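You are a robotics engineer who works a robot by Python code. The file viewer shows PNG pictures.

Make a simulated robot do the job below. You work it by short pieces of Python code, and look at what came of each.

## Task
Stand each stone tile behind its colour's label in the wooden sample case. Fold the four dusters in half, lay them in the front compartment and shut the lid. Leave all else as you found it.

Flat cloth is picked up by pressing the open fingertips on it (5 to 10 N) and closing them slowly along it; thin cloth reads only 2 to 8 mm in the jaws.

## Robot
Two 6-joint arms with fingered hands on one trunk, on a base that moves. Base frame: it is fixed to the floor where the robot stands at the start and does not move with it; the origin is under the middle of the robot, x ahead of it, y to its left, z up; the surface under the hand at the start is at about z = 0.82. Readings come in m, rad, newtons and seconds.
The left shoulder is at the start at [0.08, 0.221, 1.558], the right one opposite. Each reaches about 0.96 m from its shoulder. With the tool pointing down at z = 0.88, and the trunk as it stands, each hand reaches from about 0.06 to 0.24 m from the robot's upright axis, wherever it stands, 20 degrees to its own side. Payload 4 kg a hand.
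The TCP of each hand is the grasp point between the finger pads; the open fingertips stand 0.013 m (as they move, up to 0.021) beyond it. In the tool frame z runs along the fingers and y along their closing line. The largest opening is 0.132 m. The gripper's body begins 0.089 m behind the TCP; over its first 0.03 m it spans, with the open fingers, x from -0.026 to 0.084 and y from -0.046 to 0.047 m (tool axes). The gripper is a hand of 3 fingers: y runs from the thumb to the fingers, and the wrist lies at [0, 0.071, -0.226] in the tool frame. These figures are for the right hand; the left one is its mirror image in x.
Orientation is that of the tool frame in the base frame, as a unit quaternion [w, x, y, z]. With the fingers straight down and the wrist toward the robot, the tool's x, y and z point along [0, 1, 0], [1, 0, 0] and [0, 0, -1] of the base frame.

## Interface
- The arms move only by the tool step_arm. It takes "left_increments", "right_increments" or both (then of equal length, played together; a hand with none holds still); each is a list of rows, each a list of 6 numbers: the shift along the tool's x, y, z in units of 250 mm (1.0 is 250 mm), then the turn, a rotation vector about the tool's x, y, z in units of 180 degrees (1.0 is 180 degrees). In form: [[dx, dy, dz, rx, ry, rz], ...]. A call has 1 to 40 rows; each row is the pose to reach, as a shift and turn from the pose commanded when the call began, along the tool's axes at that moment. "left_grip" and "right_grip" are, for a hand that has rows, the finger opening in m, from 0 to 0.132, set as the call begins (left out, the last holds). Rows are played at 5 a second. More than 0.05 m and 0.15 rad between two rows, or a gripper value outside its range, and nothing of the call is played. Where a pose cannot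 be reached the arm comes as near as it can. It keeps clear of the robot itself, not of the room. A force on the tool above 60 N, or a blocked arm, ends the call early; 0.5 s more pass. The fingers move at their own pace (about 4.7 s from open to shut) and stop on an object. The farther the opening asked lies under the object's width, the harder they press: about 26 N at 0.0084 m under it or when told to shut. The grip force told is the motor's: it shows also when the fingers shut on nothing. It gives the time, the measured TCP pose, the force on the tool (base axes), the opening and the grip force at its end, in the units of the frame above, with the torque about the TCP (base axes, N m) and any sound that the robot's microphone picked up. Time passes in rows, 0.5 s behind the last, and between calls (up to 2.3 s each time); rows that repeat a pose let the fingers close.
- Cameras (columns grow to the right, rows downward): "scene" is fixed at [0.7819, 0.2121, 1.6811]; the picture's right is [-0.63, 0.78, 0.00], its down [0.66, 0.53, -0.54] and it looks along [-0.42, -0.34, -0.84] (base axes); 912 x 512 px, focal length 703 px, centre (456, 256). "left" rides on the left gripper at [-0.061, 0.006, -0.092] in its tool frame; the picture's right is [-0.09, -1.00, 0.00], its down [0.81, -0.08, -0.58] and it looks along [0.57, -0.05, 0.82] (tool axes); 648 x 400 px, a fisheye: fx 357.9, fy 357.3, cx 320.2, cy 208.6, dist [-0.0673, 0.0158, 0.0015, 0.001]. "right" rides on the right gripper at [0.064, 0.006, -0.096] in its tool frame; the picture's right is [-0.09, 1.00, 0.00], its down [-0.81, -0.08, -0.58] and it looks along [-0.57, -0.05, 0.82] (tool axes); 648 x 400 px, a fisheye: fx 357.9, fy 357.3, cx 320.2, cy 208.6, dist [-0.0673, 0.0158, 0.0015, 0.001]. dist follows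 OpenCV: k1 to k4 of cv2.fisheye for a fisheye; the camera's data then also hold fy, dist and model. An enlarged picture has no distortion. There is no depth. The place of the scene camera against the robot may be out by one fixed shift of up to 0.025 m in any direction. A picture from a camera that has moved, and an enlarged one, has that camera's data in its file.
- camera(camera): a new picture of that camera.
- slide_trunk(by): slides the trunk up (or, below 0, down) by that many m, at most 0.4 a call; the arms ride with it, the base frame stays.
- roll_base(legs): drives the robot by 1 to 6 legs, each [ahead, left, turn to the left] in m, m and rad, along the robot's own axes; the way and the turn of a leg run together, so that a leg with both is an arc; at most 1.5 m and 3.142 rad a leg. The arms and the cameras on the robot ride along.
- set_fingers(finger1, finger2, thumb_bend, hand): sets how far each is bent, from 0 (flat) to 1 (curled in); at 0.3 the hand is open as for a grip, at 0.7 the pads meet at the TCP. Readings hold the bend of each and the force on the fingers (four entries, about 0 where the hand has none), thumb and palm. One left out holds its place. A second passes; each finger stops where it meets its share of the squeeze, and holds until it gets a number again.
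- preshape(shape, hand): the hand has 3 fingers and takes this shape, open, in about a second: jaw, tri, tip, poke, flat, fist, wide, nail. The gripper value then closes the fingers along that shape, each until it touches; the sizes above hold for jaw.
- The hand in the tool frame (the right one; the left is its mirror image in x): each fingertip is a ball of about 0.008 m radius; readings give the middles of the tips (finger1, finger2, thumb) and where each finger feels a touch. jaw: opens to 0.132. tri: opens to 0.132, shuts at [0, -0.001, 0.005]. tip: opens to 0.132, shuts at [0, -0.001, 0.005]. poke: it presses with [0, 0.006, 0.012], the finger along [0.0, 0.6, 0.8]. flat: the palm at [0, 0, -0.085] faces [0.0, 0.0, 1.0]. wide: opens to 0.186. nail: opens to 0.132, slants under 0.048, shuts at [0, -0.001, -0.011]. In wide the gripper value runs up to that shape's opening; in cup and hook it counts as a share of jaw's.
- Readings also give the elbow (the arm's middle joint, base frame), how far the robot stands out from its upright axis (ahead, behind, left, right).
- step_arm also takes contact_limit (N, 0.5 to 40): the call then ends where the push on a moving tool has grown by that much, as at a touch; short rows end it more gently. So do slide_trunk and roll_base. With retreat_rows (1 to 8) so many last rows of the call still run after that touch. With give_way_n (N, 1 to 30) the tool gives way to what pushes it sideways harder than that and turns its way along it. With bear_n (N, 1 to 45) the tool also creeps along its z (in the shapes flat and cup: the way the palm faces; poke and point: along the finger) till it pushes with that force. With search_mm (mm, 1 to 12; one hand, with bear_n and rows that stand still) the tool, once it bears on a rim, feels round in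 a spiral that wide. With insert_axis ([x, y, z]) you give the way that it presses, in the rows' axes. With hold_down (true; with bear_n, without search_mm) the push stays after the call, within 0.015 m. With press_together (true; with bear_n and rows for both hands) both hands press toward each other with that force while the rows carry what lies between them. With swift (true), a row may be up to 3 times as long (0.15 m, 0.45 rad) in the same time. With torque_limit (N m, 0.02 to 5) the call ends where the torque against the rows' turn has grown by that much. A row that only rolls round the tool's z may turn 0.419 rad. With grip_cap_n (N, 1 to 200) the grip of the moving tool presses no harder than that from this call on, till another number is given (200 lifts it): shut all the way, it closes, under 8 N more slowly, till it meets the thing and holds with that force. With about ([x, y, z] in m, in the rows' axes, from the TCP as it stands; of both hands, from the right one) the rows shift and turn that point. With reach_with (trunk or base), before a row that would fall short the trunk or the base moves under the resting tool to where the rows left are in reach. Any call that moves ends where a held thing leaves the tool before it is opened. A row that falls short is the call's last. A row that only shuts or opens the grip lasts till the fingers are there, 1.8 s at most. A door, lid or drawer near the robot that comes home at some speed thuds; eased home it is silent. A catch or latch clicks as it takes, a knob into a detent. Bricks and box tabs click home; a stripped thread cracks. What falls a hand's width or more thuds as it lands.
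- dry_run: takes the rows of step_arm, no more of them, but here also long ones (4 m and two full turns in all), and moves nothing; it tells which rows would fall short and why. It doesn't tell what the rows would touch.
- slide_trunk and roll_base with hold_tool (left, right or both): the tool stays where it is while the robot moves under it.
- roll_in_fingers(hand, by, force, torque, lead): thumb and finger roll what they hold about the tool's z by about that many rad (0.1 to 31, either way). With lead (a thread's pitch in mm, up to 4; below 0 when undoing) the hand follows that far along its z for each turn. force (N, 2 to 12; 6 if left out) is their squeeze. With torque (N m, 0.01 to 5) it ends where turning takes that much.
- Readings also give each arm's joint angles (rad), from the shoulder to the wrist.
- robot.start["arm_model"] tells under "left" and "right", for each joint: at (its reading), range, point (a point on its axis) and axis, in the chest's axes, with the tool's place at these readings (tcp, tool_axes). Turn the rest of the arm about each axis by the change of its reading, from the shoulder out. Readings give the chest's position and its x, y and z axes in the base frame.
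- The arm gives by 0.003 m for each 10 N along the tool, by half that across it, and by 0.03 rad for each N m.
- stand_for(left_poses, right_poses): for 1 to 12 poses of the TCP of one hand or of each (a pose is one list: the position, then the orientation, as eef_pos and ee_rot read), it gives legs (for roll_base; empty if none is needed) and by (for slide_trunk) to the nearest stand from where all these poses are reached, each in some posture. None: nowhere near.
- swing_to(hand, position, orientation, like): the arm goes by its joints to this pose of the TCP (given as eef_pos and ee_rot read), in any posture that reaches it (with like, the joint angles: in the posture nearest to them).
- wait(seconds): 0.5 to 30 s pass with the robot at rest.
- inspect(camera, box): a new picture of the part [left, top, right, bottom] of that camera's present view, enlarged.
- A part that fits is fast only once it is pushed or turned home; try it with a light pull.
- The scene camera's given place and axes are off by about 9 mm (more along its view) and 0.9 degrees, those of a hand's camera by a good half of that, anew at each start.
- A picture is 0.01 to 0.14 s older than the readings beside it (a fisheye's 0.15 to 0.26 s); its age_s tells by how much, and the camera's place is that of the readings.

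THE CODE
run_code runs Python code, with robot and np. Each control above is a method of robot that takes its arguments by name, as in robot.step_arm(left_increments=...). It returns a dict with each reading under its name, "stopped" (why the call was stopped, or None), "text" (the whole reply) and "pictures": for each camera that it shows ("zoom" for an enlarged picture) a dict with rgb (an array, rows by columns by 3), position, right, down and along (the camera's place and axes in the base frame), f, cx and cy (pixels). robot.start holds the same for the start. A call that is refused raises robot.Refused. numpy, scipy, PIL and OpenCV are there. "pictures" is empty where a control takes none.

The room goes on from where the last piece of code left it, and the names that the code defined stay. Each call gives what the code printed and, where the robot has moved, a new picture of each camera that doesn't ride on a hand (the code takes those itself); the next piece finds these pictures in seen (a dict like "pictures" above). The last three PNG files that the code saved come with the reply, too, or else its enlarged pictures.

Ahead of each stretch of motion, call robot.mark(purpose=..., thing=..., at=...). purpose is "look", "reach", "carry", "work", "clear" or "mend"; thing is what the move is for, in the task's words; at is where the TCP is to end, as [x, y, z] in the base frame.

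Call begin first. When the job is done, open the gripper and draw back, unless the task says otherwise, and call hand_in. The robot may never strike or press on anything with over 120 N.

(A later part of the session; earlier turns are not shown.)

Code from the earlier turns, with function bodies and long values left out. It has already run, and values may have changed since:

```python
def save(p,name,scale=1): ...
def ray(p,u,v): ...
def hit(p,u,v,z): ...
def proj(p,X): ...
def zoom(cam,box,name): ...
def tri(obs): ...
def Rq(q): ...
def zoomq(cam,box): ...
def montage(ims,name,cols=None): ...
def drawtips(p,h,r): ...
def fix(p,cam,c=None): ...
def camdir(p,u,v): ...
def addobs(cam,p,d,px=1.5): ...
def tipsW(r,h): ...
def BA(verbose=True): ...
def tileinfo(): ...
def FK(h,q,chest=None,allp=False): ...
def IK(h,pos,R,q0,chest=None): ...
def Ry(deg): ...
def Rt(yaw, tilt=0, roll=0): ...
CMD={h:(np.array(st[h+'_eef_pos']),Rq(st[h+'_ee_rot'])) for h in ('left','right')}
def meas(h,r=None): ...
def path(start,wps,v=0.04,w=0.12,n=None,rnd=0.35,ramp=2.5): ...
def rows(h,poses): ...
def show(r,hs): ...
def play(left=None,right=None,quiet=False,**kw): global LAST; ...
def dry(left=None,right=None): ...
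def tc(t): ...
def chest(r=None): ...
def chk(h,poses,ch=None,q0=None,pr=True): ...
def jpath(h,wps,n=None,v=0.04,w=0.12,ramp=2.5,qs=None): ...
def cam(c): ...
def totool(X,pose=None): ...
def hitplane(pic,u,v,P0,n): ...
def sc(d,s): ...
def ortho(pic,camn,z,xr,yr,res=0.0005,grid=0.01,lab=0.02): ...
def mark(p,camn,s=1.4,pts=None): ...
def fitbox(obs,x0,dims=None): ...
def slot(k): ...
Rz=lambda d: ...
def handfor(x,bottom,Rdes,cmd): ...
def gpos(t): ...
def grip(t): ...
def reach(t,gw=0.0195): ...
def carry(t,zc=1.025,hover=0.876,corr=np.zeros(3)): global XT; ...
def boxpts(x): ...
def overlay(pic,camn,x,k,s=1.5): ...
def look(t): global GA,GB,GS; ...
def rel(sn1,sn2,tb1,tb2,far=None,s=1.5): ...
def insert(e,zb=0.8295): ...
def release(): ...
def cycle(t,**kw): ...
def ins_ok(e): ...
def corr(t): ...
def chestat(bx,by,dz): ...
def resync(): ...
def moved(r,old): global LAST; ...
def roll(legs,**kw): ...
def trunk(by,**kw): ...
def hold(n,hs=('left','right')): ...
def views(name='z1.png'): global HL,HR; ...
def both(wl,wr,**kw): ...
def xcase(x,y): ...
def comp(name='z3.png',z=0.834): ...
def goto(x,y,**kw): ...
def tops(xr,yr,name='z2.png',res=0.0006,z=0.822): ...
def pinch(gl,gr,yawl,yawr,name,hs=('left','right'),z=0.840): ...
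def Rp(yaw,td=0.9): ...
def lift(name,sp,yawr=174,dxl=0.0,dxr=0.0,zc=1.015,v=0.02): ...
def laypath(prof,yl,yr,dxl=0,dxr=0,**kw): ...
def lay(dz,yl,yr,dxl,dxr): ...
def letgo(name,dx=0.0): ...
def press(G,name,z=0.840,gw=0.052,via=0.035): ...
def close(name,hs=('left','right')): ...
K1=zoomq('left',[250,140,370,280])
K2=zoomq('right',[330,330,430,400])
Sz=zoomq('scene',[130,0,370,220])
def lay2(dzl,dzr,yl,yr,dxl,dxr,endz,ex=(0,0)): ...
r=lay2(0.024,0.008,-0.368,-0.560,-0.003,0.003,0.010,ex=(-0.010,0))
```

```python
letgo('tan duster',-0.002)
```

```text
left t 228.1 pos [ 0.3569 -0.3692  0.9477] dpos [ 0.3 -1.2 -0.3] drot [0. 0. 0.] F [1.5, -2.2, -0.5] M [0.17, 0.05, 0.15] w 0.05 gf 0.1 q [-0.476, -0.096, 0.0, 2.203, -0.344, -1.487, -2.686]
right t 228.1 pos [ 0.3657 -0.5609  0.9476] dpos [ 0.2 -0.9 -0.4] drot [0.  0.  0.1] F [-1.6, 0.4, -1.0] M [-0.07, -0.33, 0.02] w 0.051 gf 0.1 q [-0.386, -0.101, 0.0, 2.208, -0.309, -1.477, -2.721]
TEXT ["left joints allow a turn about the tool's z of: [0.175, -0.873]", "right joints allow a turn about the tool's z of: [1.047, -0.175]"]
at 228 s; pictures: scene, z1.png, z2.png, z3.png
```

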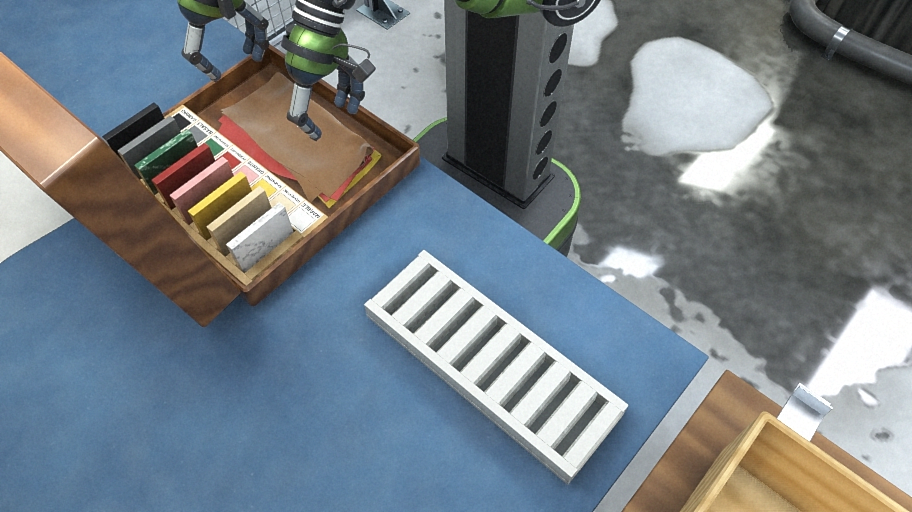

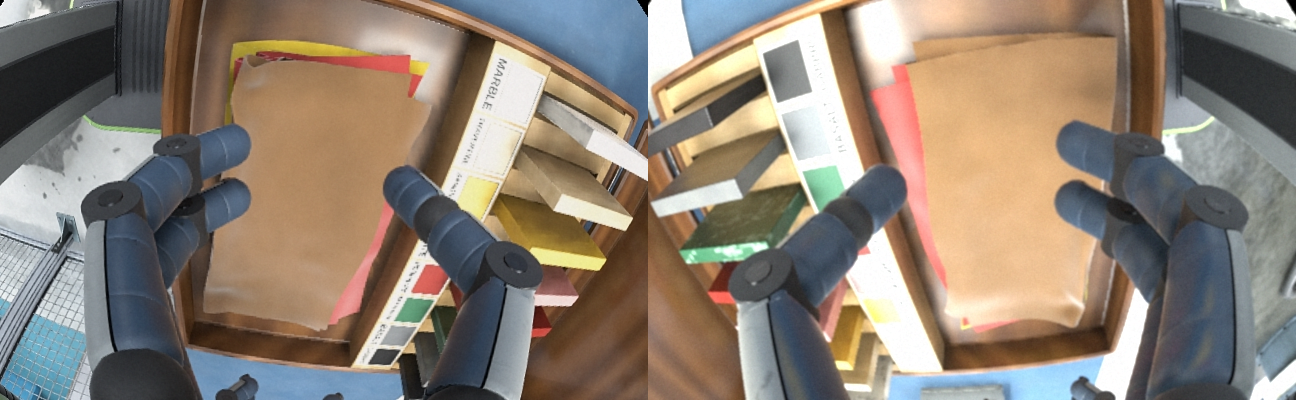

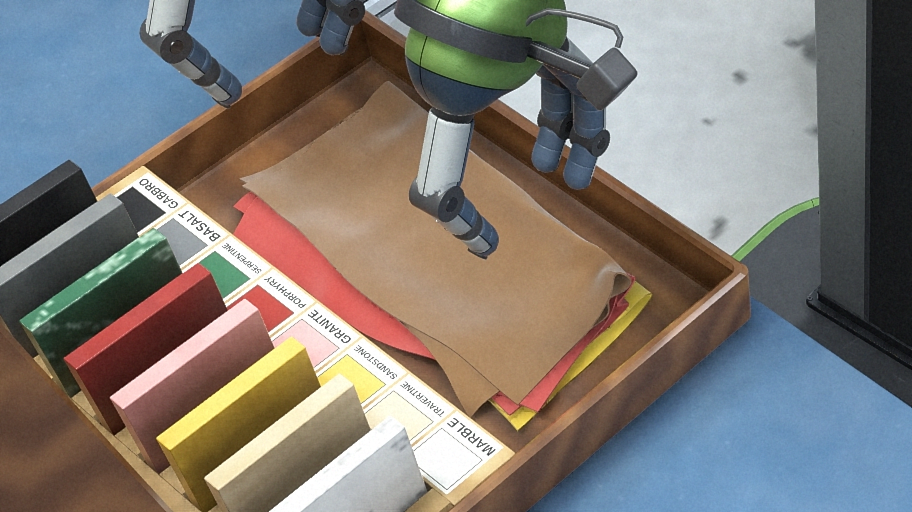

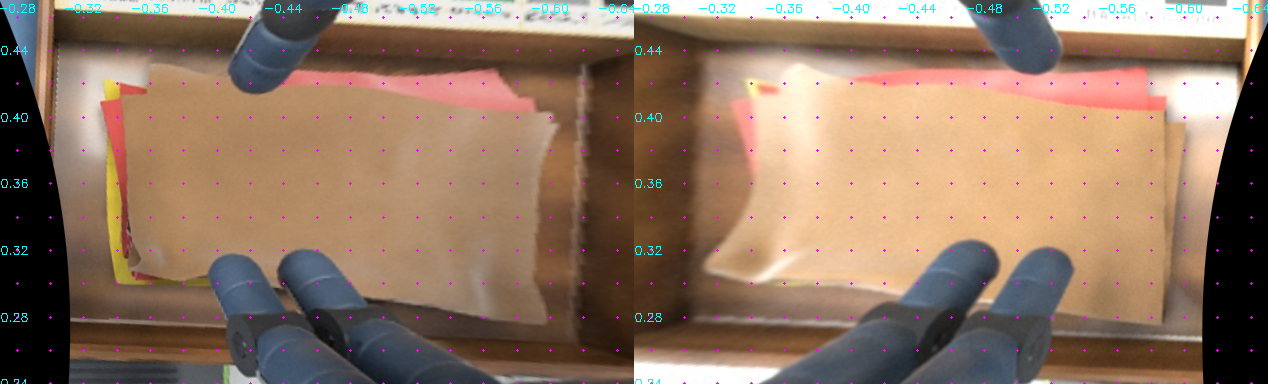

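```python
robot.mark(purpose='reach',thing='white duster',at=[0.68,-0.852,0.835])
r=goto(-0.035,-0.865);assert not r['stopped']
views();tops((0.5,0.88),(-0.96,-0.58),'z3.png',res=0.0006)
```

```text
left t 230.8 pos [ 0.3934 -0.7755  0.9474] dpos [0. 0. 0.] drot [0. 0. 0.] F [2.1, -2.1, 0.0] M [0.15, 0.16, 0.14] w 0.05 gf 0.2 q [-0.478, -0.096, 0.0, 2.201, -0.344, -1.485, -2.686]
right t 230.8 pos [ 0.4024 -0.9669  0.9484] dpos [0. 0. 0.] drot [0. 0. 0.] F [-1.4, 0.8, -0.7] M [-0.12, -0.3, 0.01] w 0.051 gf 0.1 q [-0.387, -0.101, 0.0, 2.21, -0.309, -1.477, -2.721]
base [-0.0363, -0.8612, -0.002] chest [-0.0375, -0.8578, 1.4085]
at 231 s; pictures: scene, z1.png, z3.png
```

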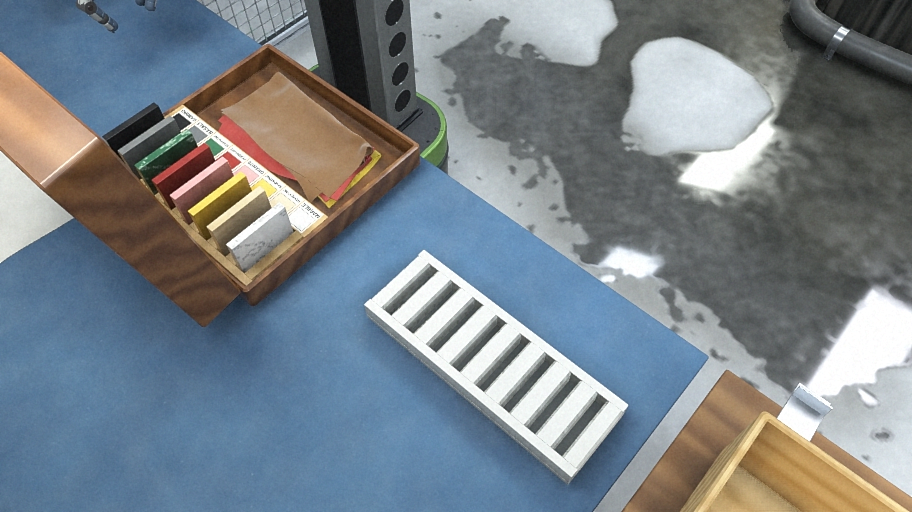

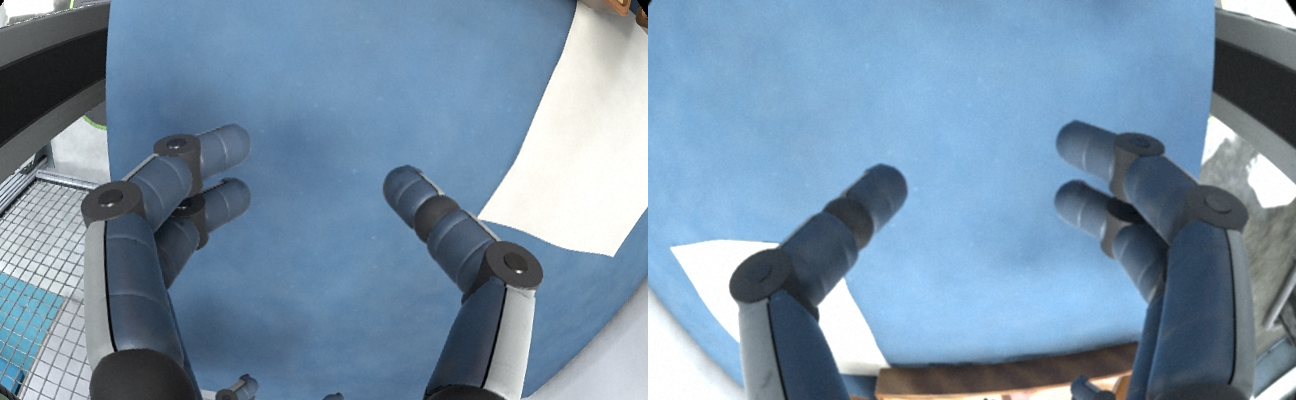

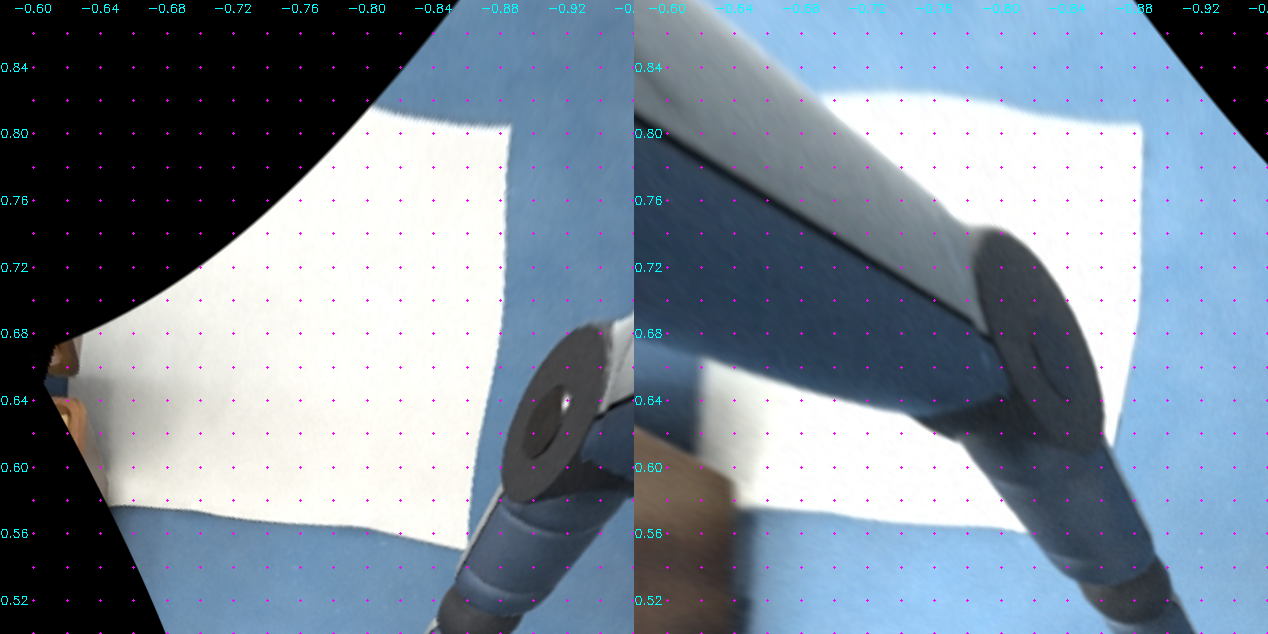

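```python
r=press({'right':((0.680,-0.850),Rp(175,-0.4))},'white duster')
r=close('white duster',('right',))
views();tops((0.5,0.88),(-0.96,-0.58),'z3.png',res=0.0006)
```

```text
every row is in reach
right fingertips at the last pose, as now bent (base frame): [[0.646, -0.861, 0.835], [0.648, -0.837, 0.835], [0.715, -0.855, 0.837]]
right t 233.8 pos [ 0.6808 -0.8514  0.8402] dpos [ 0.8 -1.4  0.2] drot [ 0.2 -0.   0.1] F [-1.0, -0.5, -0.9] M [0.09, -0.25, 0.06] w 0.0516 gf 0.1 q [-0.389, 0.728, 0.0, 0.696, -0.417, -0.819, -2.468]
TEXT ["right joints allow a turn about the tool's z of: [0.349, -0.349]"]
right t 235.4 pos [ 0.6815 -0.8507  0.8352] dpos [0. 0. 0.] drot [0. 0. 0.] F [-2.1, -0.7, 7.0] M [-0.01, 0.05, 0.05] w 0.0527 gf 0.0 q [-0.391, 0.754, 0.0, 0.634, -0.431, -0.789, -2.449]
TEXT ["right joints allow a turn about the tool's z of: [0.349, -0.349]"]
right dF [-1.1 -0.2  7.9] dM [-0.1   0.3  -0.01] tips z [0.8304 0.8296 0.8315] tilt [0.33 0.15]
right t 239.3 pos [ 0.6821 -0.851   0.8355] dpos [0. 0. 0.] drot [0. 0. 0.] F [-4.3, -1.5, 6.9] M [0.14, -0.26, 0.06] w 0.0 gf 0.1 q [-0.391, 0.749, 0.0, 0.644, -0.436, -0.789, -2.447]
STOPPED stopped in row 10 (right hand): the held thing left the tool; the commanded pose is now the measured one
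TEXT ["right joints allow a turn about the tool's z of: [0.349, -0.349]", 'stopped in row 10 (right hand): the held thing left the tool; the commanded pose is now the measured one']
[[[0.0118, 0.01, 0.0049], [-0.0112, 0.0107, 0.0048], [0.0, 0.0053, -0.0002]]]
at 239 s; pictures: scene, z1.png, z3.png
```

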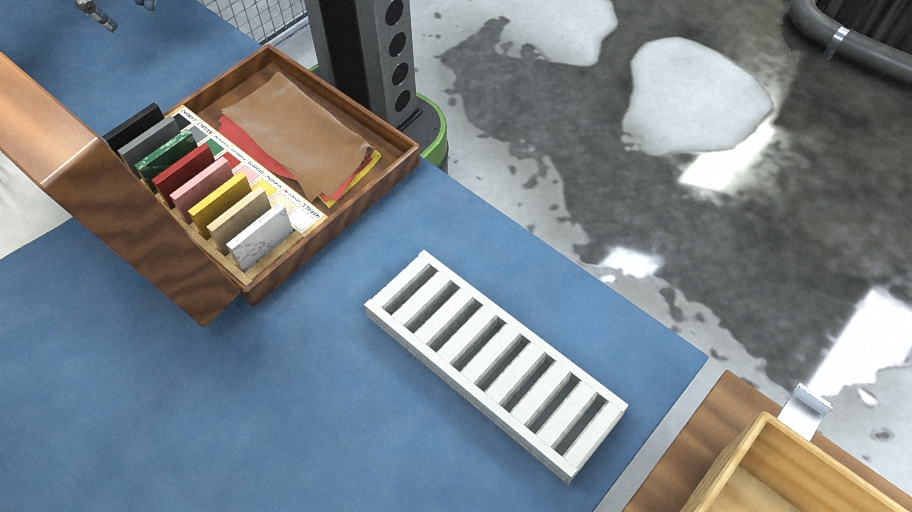

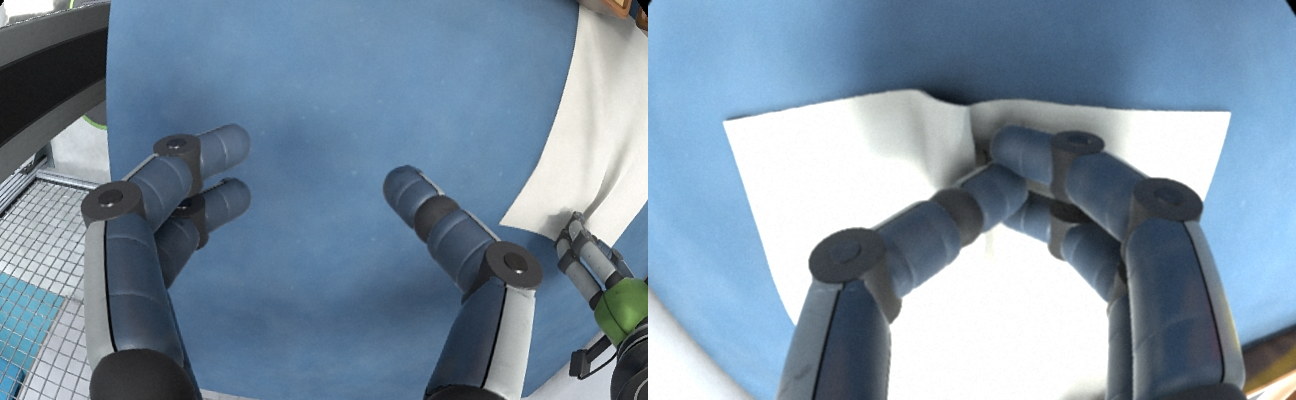

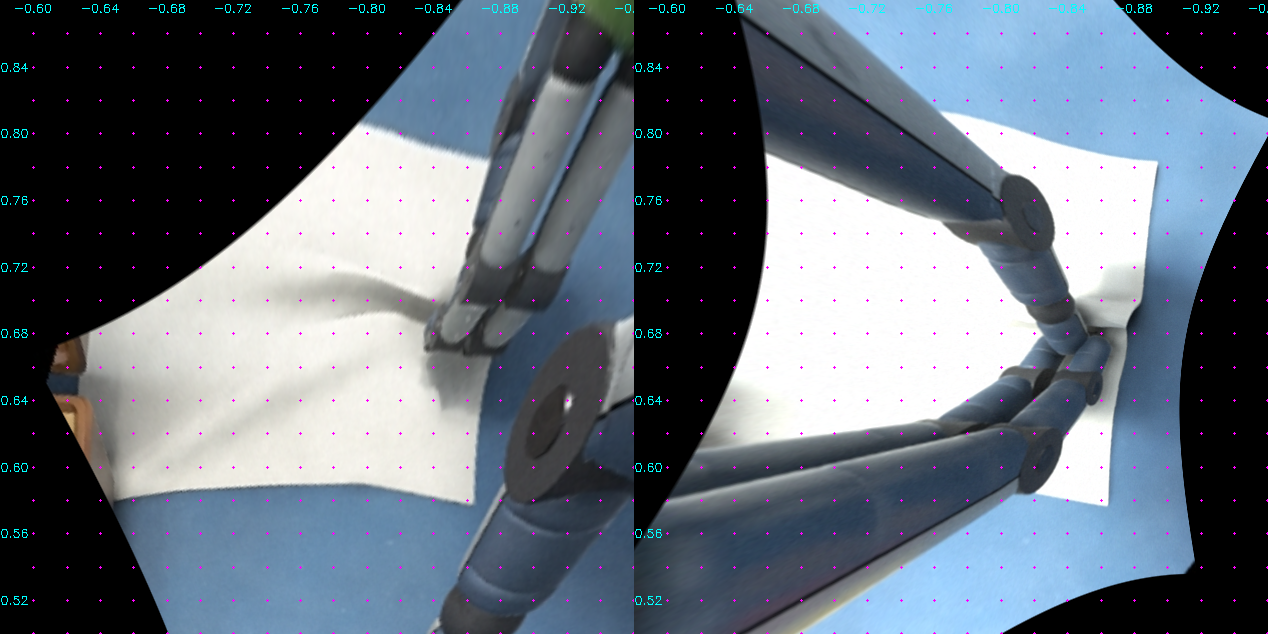

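```python
K2=zoomq('right',[250,80,410,260]);K3=zoomq('left',[520,170,640,270]);K4=zoomq('right',[290,190,400,300]);montage([K2,K3,K4],'z1.png')
```

```text
at 239 s; pictures: z1.png
```

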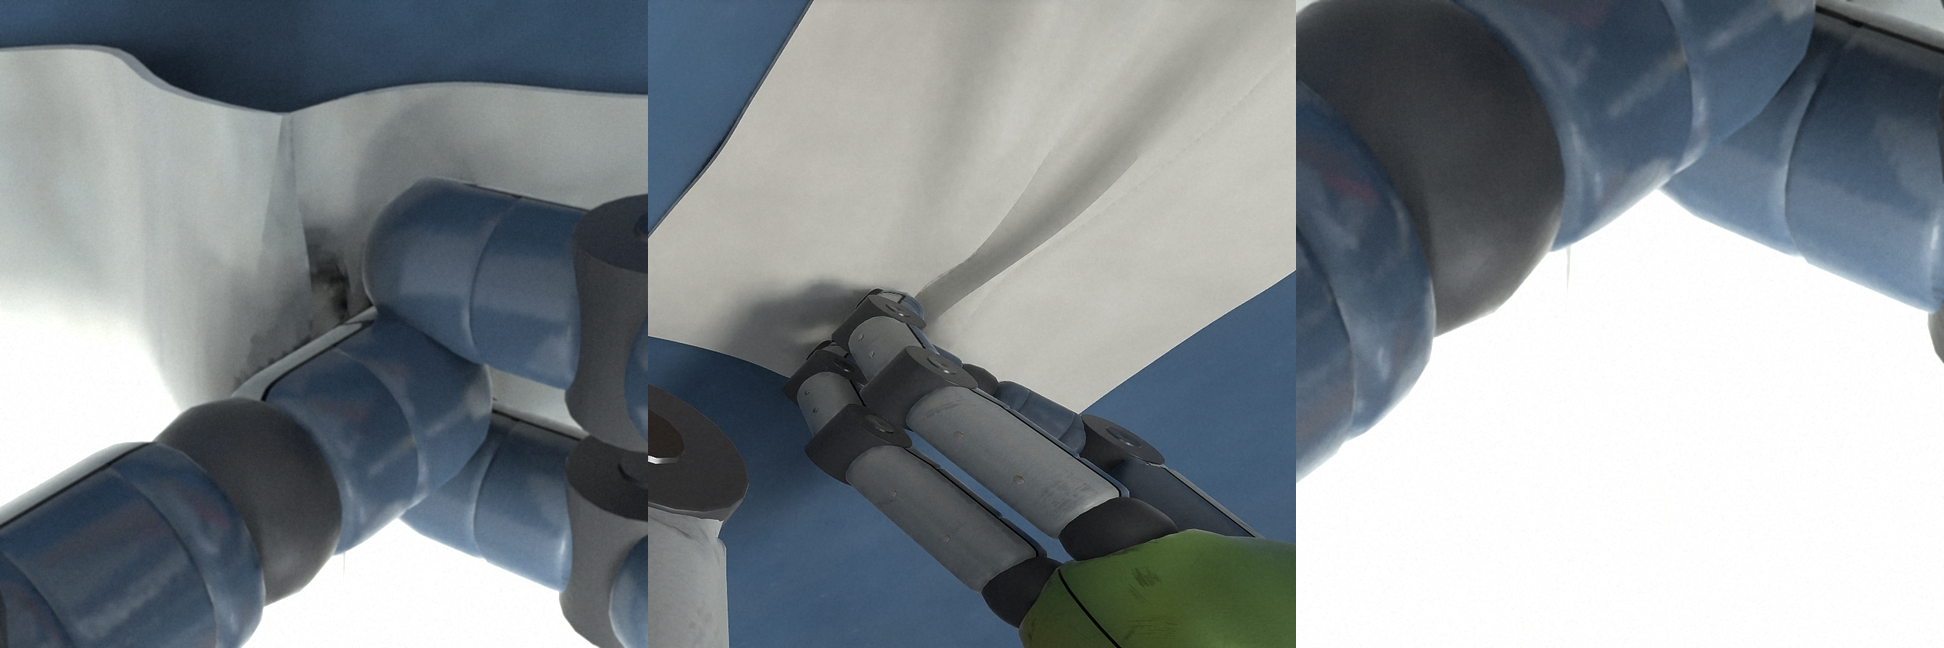

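```python
robot.mark(purpose='mend',thing='white duster',at=[0.682,-0.851,0.835])
r=play(**hold(11,('right',)),bear_n=7,right_grip=0.066);print(r['right_fingertips'])
views();tops((0.5,0.88),(-0.96,-0.58),'z3.png',res=0.0006)
```

```text
right t 244.4 pos [ 0.6818 -0.8509  0.8351] dpos [0. 0. 0.] drot [0. 0. 0.] F [-2.8, 0.7, 5.0] M [-0.19, -0.19, 0.02] w 0.0243 gf 0.4 q [-0.391, 0.75, 0.0, 0.639, -0.438, -0.787, -2.445]
TEXT ["right joints allow a turn about the tool's z of: [0.349, -0.349]"]
[[0.0117, 0.0214, 0.0046], [-0.0115, 0.0192, 0.0045], [-0.0004, -0.02, 0.0039]]
at 244 s; pictures: scene, z1.png, z3.png
```

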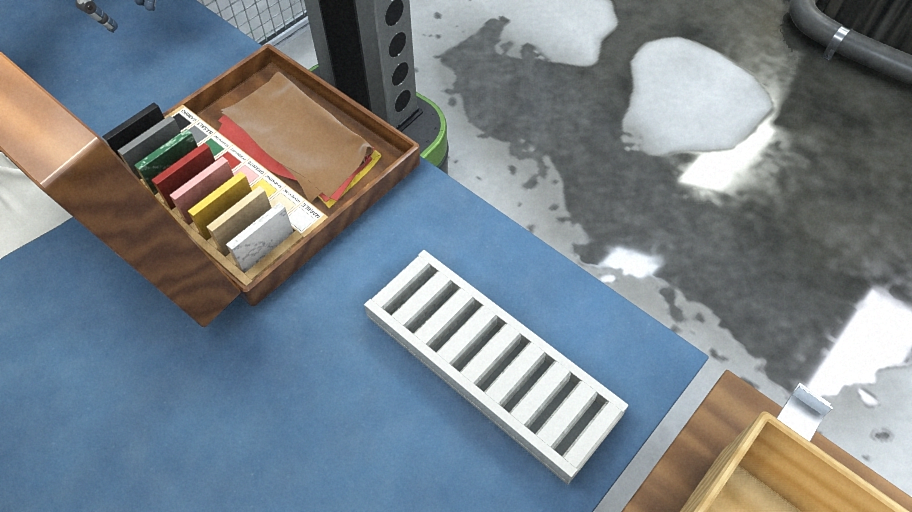

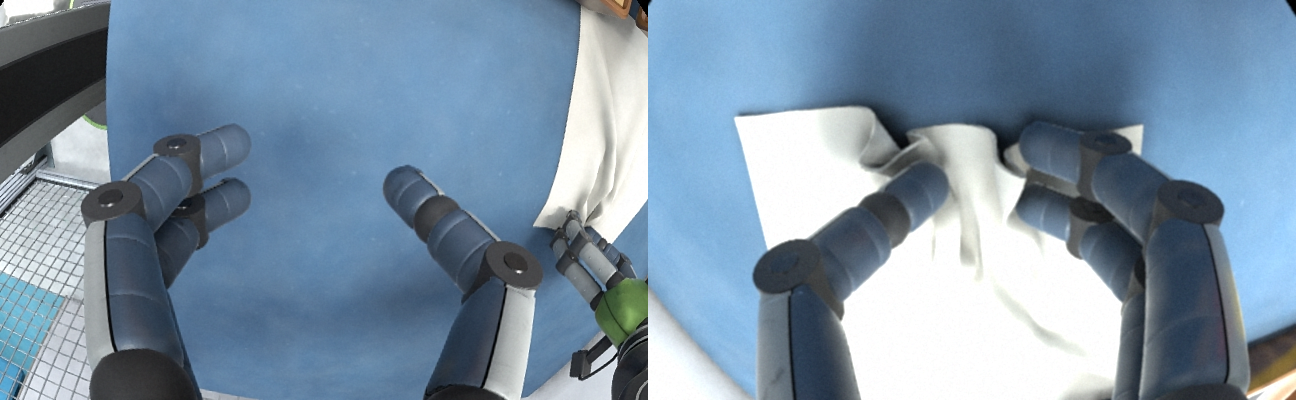

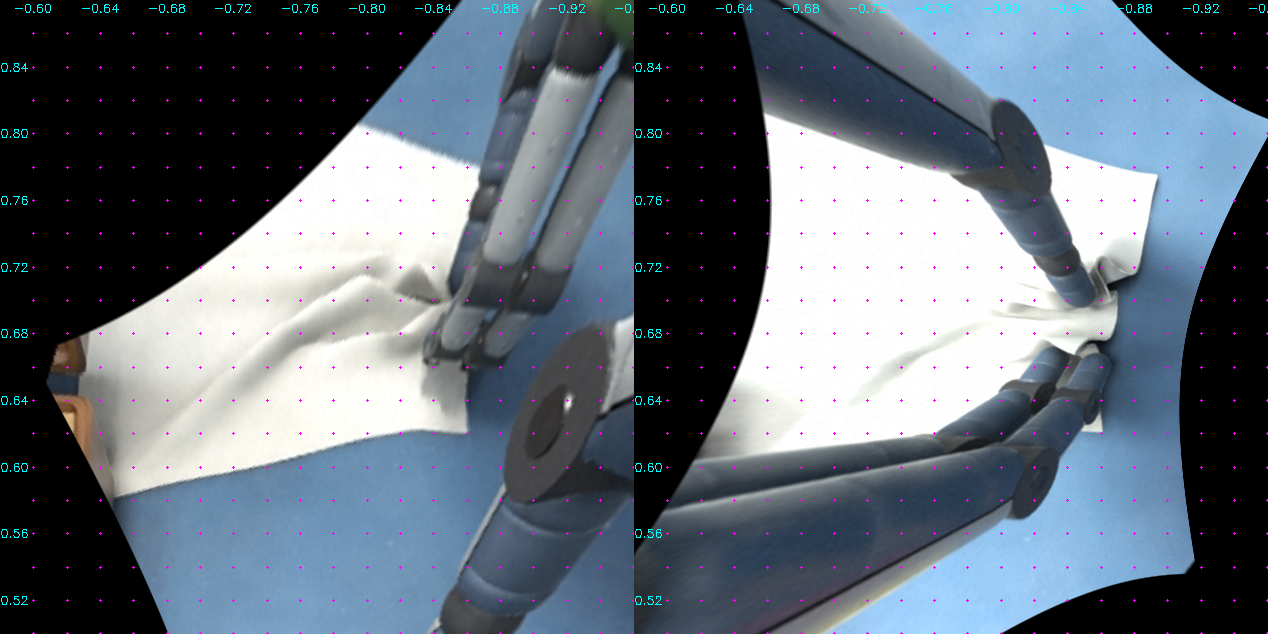

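```python
p,R=CMD['right'];Rn=Rp(175,-3);g=np.array([0.640,-0.841,0.841])
robot.mark(purpose='mend',thing='white duster',at=[0.64,-0.841,0.835])
pp=path(CMD['right'],[(p+[0,0,0.028],R),(g+[0.005,0,0.024],Rn),(g+[0,0,0.012],Rn)],v=0.012)
r=play(right=pp,right_grip=0.012);print(r['right_fingertips'])
views();tops((0.5,0.88),(-0.96,-0.58),'z3.png',res=0.0006)
K2=zoomq('right',[150,50,450,260]);K3=zoomq('left',[490,150,640,270]);montage([K2,K3],'z2.png')
```

```text
right t 246.9 pos [ 0.6391 -0.8413  0.8495] dpos [-0.9 -0.3 -3.5] drot [-0.1  0.1  0.1] F [-0.9, 0.0, -0.8] M [-0.01, -0.22, 0.04] w 0.0062 gf 0.7 q [-0.443, 0.543, 0.0, 1.037, -0.436, -0.949, -2.468]
TEXT ["right joints allow a turn about the tool's z of: [1.047, -0.349]"]
[[0.0117, 0.0103, 0.0035], [-0.0119, 0.0092, 0.0051], [0.0001, -0.0098, 0.003]]
at 247 s; pictures: scene, z1.png, z3.png, z2.png
```

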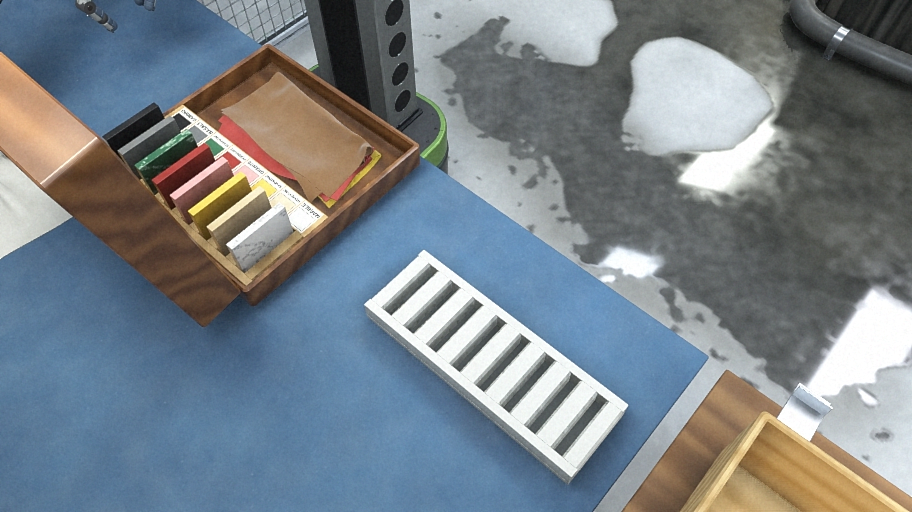

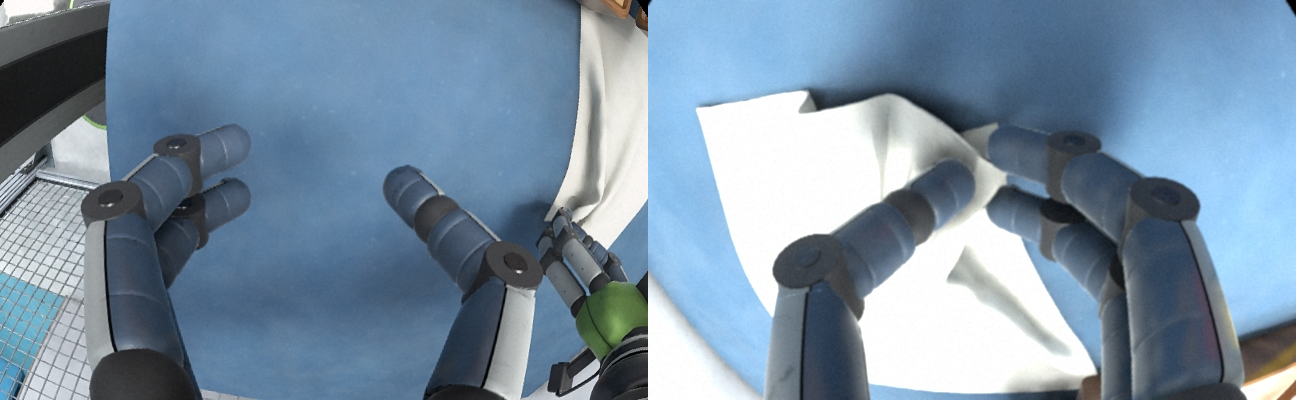

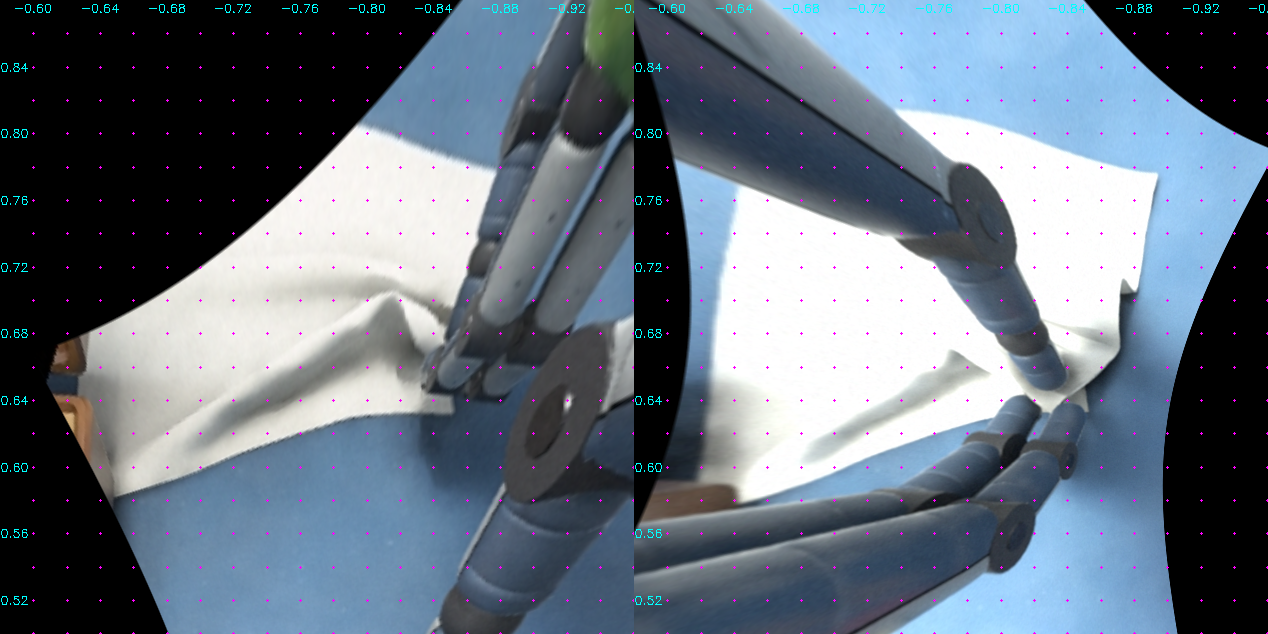

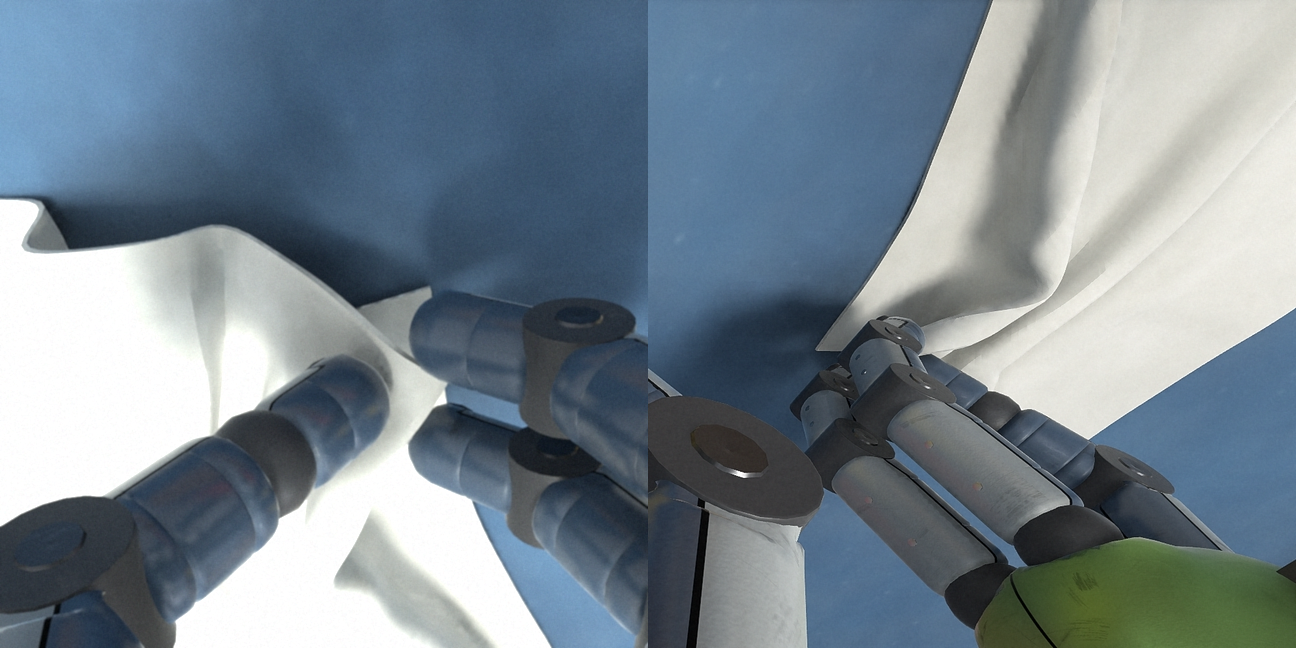

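```python
p,R=CMD['right'];Rn=Rp(175,-10)
ft=np.array([0,0.058,0.005]);tip=np.array([0.644,-0.815,0.834]);g=tip-Rn@ft
print(g)
robot.mark(purpose='mend',thing='white duster',at=[float(v) for v in g])
pp=path(CMD['right'],[(p+[0.004,0,0.012],R),(p+[0.02,0.005,0.035],Rp(175,-5)),(g+[-0.004,0,0.022],Rn),(g+[0,0,0.008],Rn)],n=17)
d=dry(right=pp);assert 'every row is in reach' in d['text']
r=play(right=pp,right_grip=0.10);print(r['right_fingertips'],tipsW(r,'right').round(4))
views();tops((0.5,0.88),(-0.96,-0.58),'z3.png',res=0.0006)
K2=zoomq('right',[300,50,600,300]);K3=zoomq('left',[490,130,640,270]);montage([K2,K3],'z2.png')
```

```text
[ 0.70003325 -0.82005503  0.84895731]
every row is in reach
right fingertips at the last pose, as now bent (base frame): [[0.689, -0.832, 0.848], [0.692, -0.808, 0.847], [0.71, -0.822, 0.853]]
right t 251.5 pos [ 0.6994 -0.8206  0.8536] dpos [-0.6 -0.5 -3.4] drot [0.1 0.3 0.1] F [-1.5, 1.5, 0.8] M [-0.25, -0.22, -0.06] w 0.1002 gf 0.0 q [-0.447, 0.717, 0.0, 0.714, -0.606, -0.728, -2.288]
TEXT ["right joints allow a turn about the tool's z of: [0.524, -0.349]"]
[[0.0113, 0.0581, 0.0048], [-0.0118, 0.0584, 0.0053], [0.0, -0.0595, 0.0046]] [[ 0.6422 -0.8269  0.839 ]
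 [ 0.6439 -0.8038  0.8388]
 [ 0.7586 -0.8257  0.859 ]]
at 251 s; pictures: scene, z1.png, z3.png, z2.png
```

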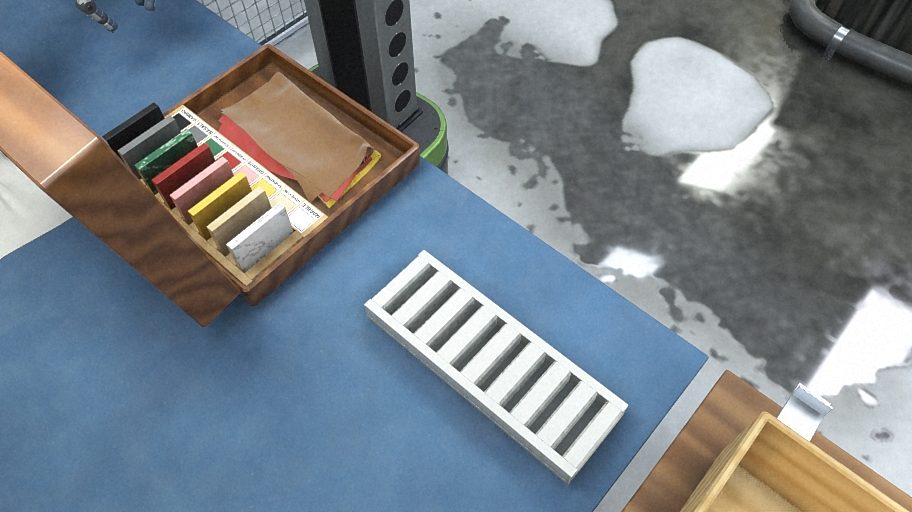

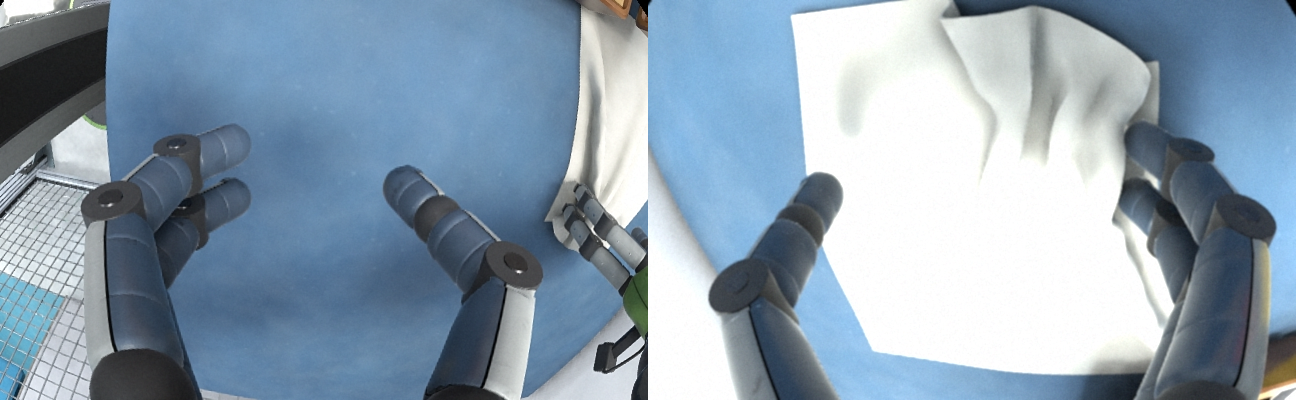

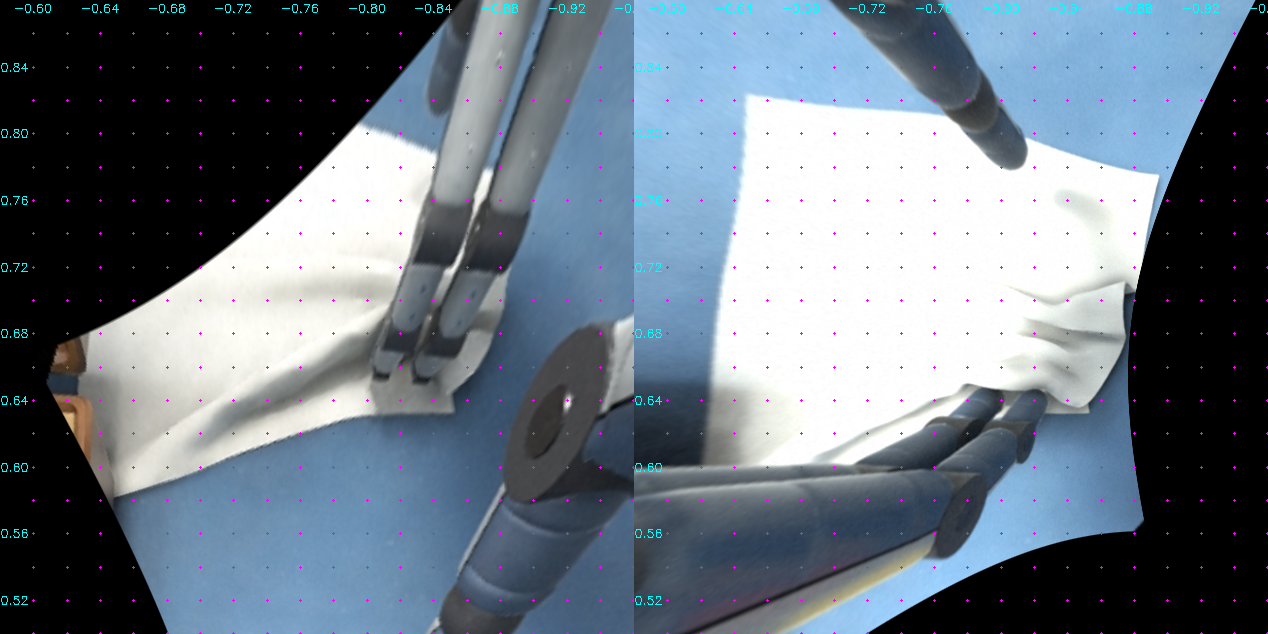

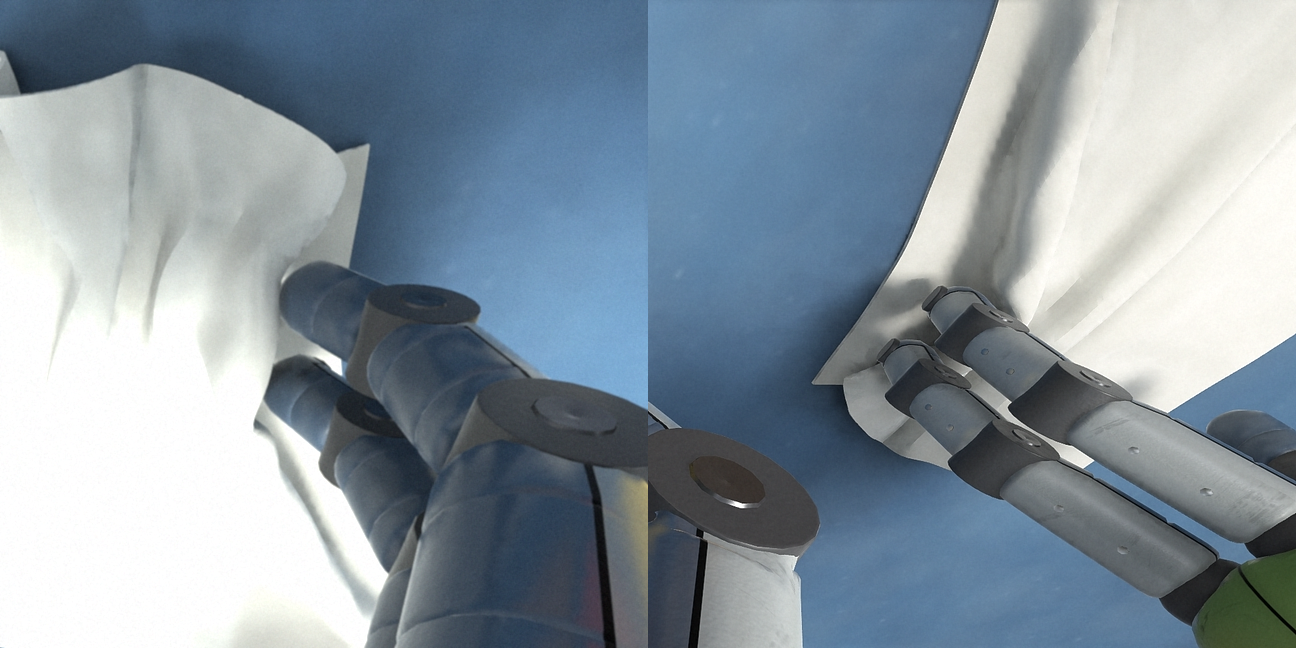

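```python
p,R=CMD['right'];l0=CMD['left']
pl=path(l0,[(np.array([0.41,-0.69,0.965]),l0[1])],n=5);pr=path(CMD['right'],[(p+[-0.003,0,-0.0065],R)],n=5)
r=play(pl,pr)
p,R=CMD['right']
pp=[(p,R)]*3+path((p,R),[(p+[-0.10,-0.016,0],R)],v=0.008)
d=dry(right=pp);assert 'every row is in reach' in d['text']
r=play(right=pp,bear_n=5);print(tipsW(r,'right').round(4))
views();tops((0.45,0.88),(-0.96,-0.58),'z3.png',res=0.0006)
```

```text
left t 253.5 pos [ 0.4106 -0.6918  0.965 ] dpos [ 0.6 -1.8  0. ] drot [0. 0. 0.] F [1.6, -2.1, -0.7] M [0.16, 0.05, 0.12] w 0.05 gf 0.1 q [-0.201, -0.106, 0.0, 2.272, -0.173, -1.482, -2.927]
right t 253.5 pos [ 0.696  -0.8208  0.8472] dpos [-1.  -0.7 -3.3] drot [0.1 0.3 0.1] F [-0.8, 1.2, -0.3] M [-0.18, -0.19, -0.04] w 0.1002 gf 0.1 q [-0.449, 0.709, 0.0, 0.71, -0.614, -0.719, -2.276]
TEXT ["left joints allow a turn about the tool's z of: [0.0, -1.047]", "right joints allow a turn about the tool's z of: [0.524, -0.349]"]
every row is in reach
right fingertips at the last pose, as now bent (base frame): [[0.539, -0.844, 0.832], [0.541, -0.82, 0.833], [0.655, -0.842, 0.854]]
right t 257.8 pos [ 0.6018 -0.8356  0.8448] dpos [0. 0. 0.] drot [0. 0. 0.] F [6.3, 2.3, 9.9] M [-0.1, 0.19, -0.07] w 0.0999 gf 0.0 q [-0.503, 0.37, 0.0, 1.264, -0.543, -0.927, -2.372]
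TEXT ["right joints allow a turn about the tool's z of: [2.269, -0.349]"]
[[ 0.5472 -0.8431  0.8292]
 [ 0.5463 -0.8188  0.83  ]
 [ 0.661  -0.8407  0.8503]]
at 258 s; pictures: scene, z1.png, z3.png
```

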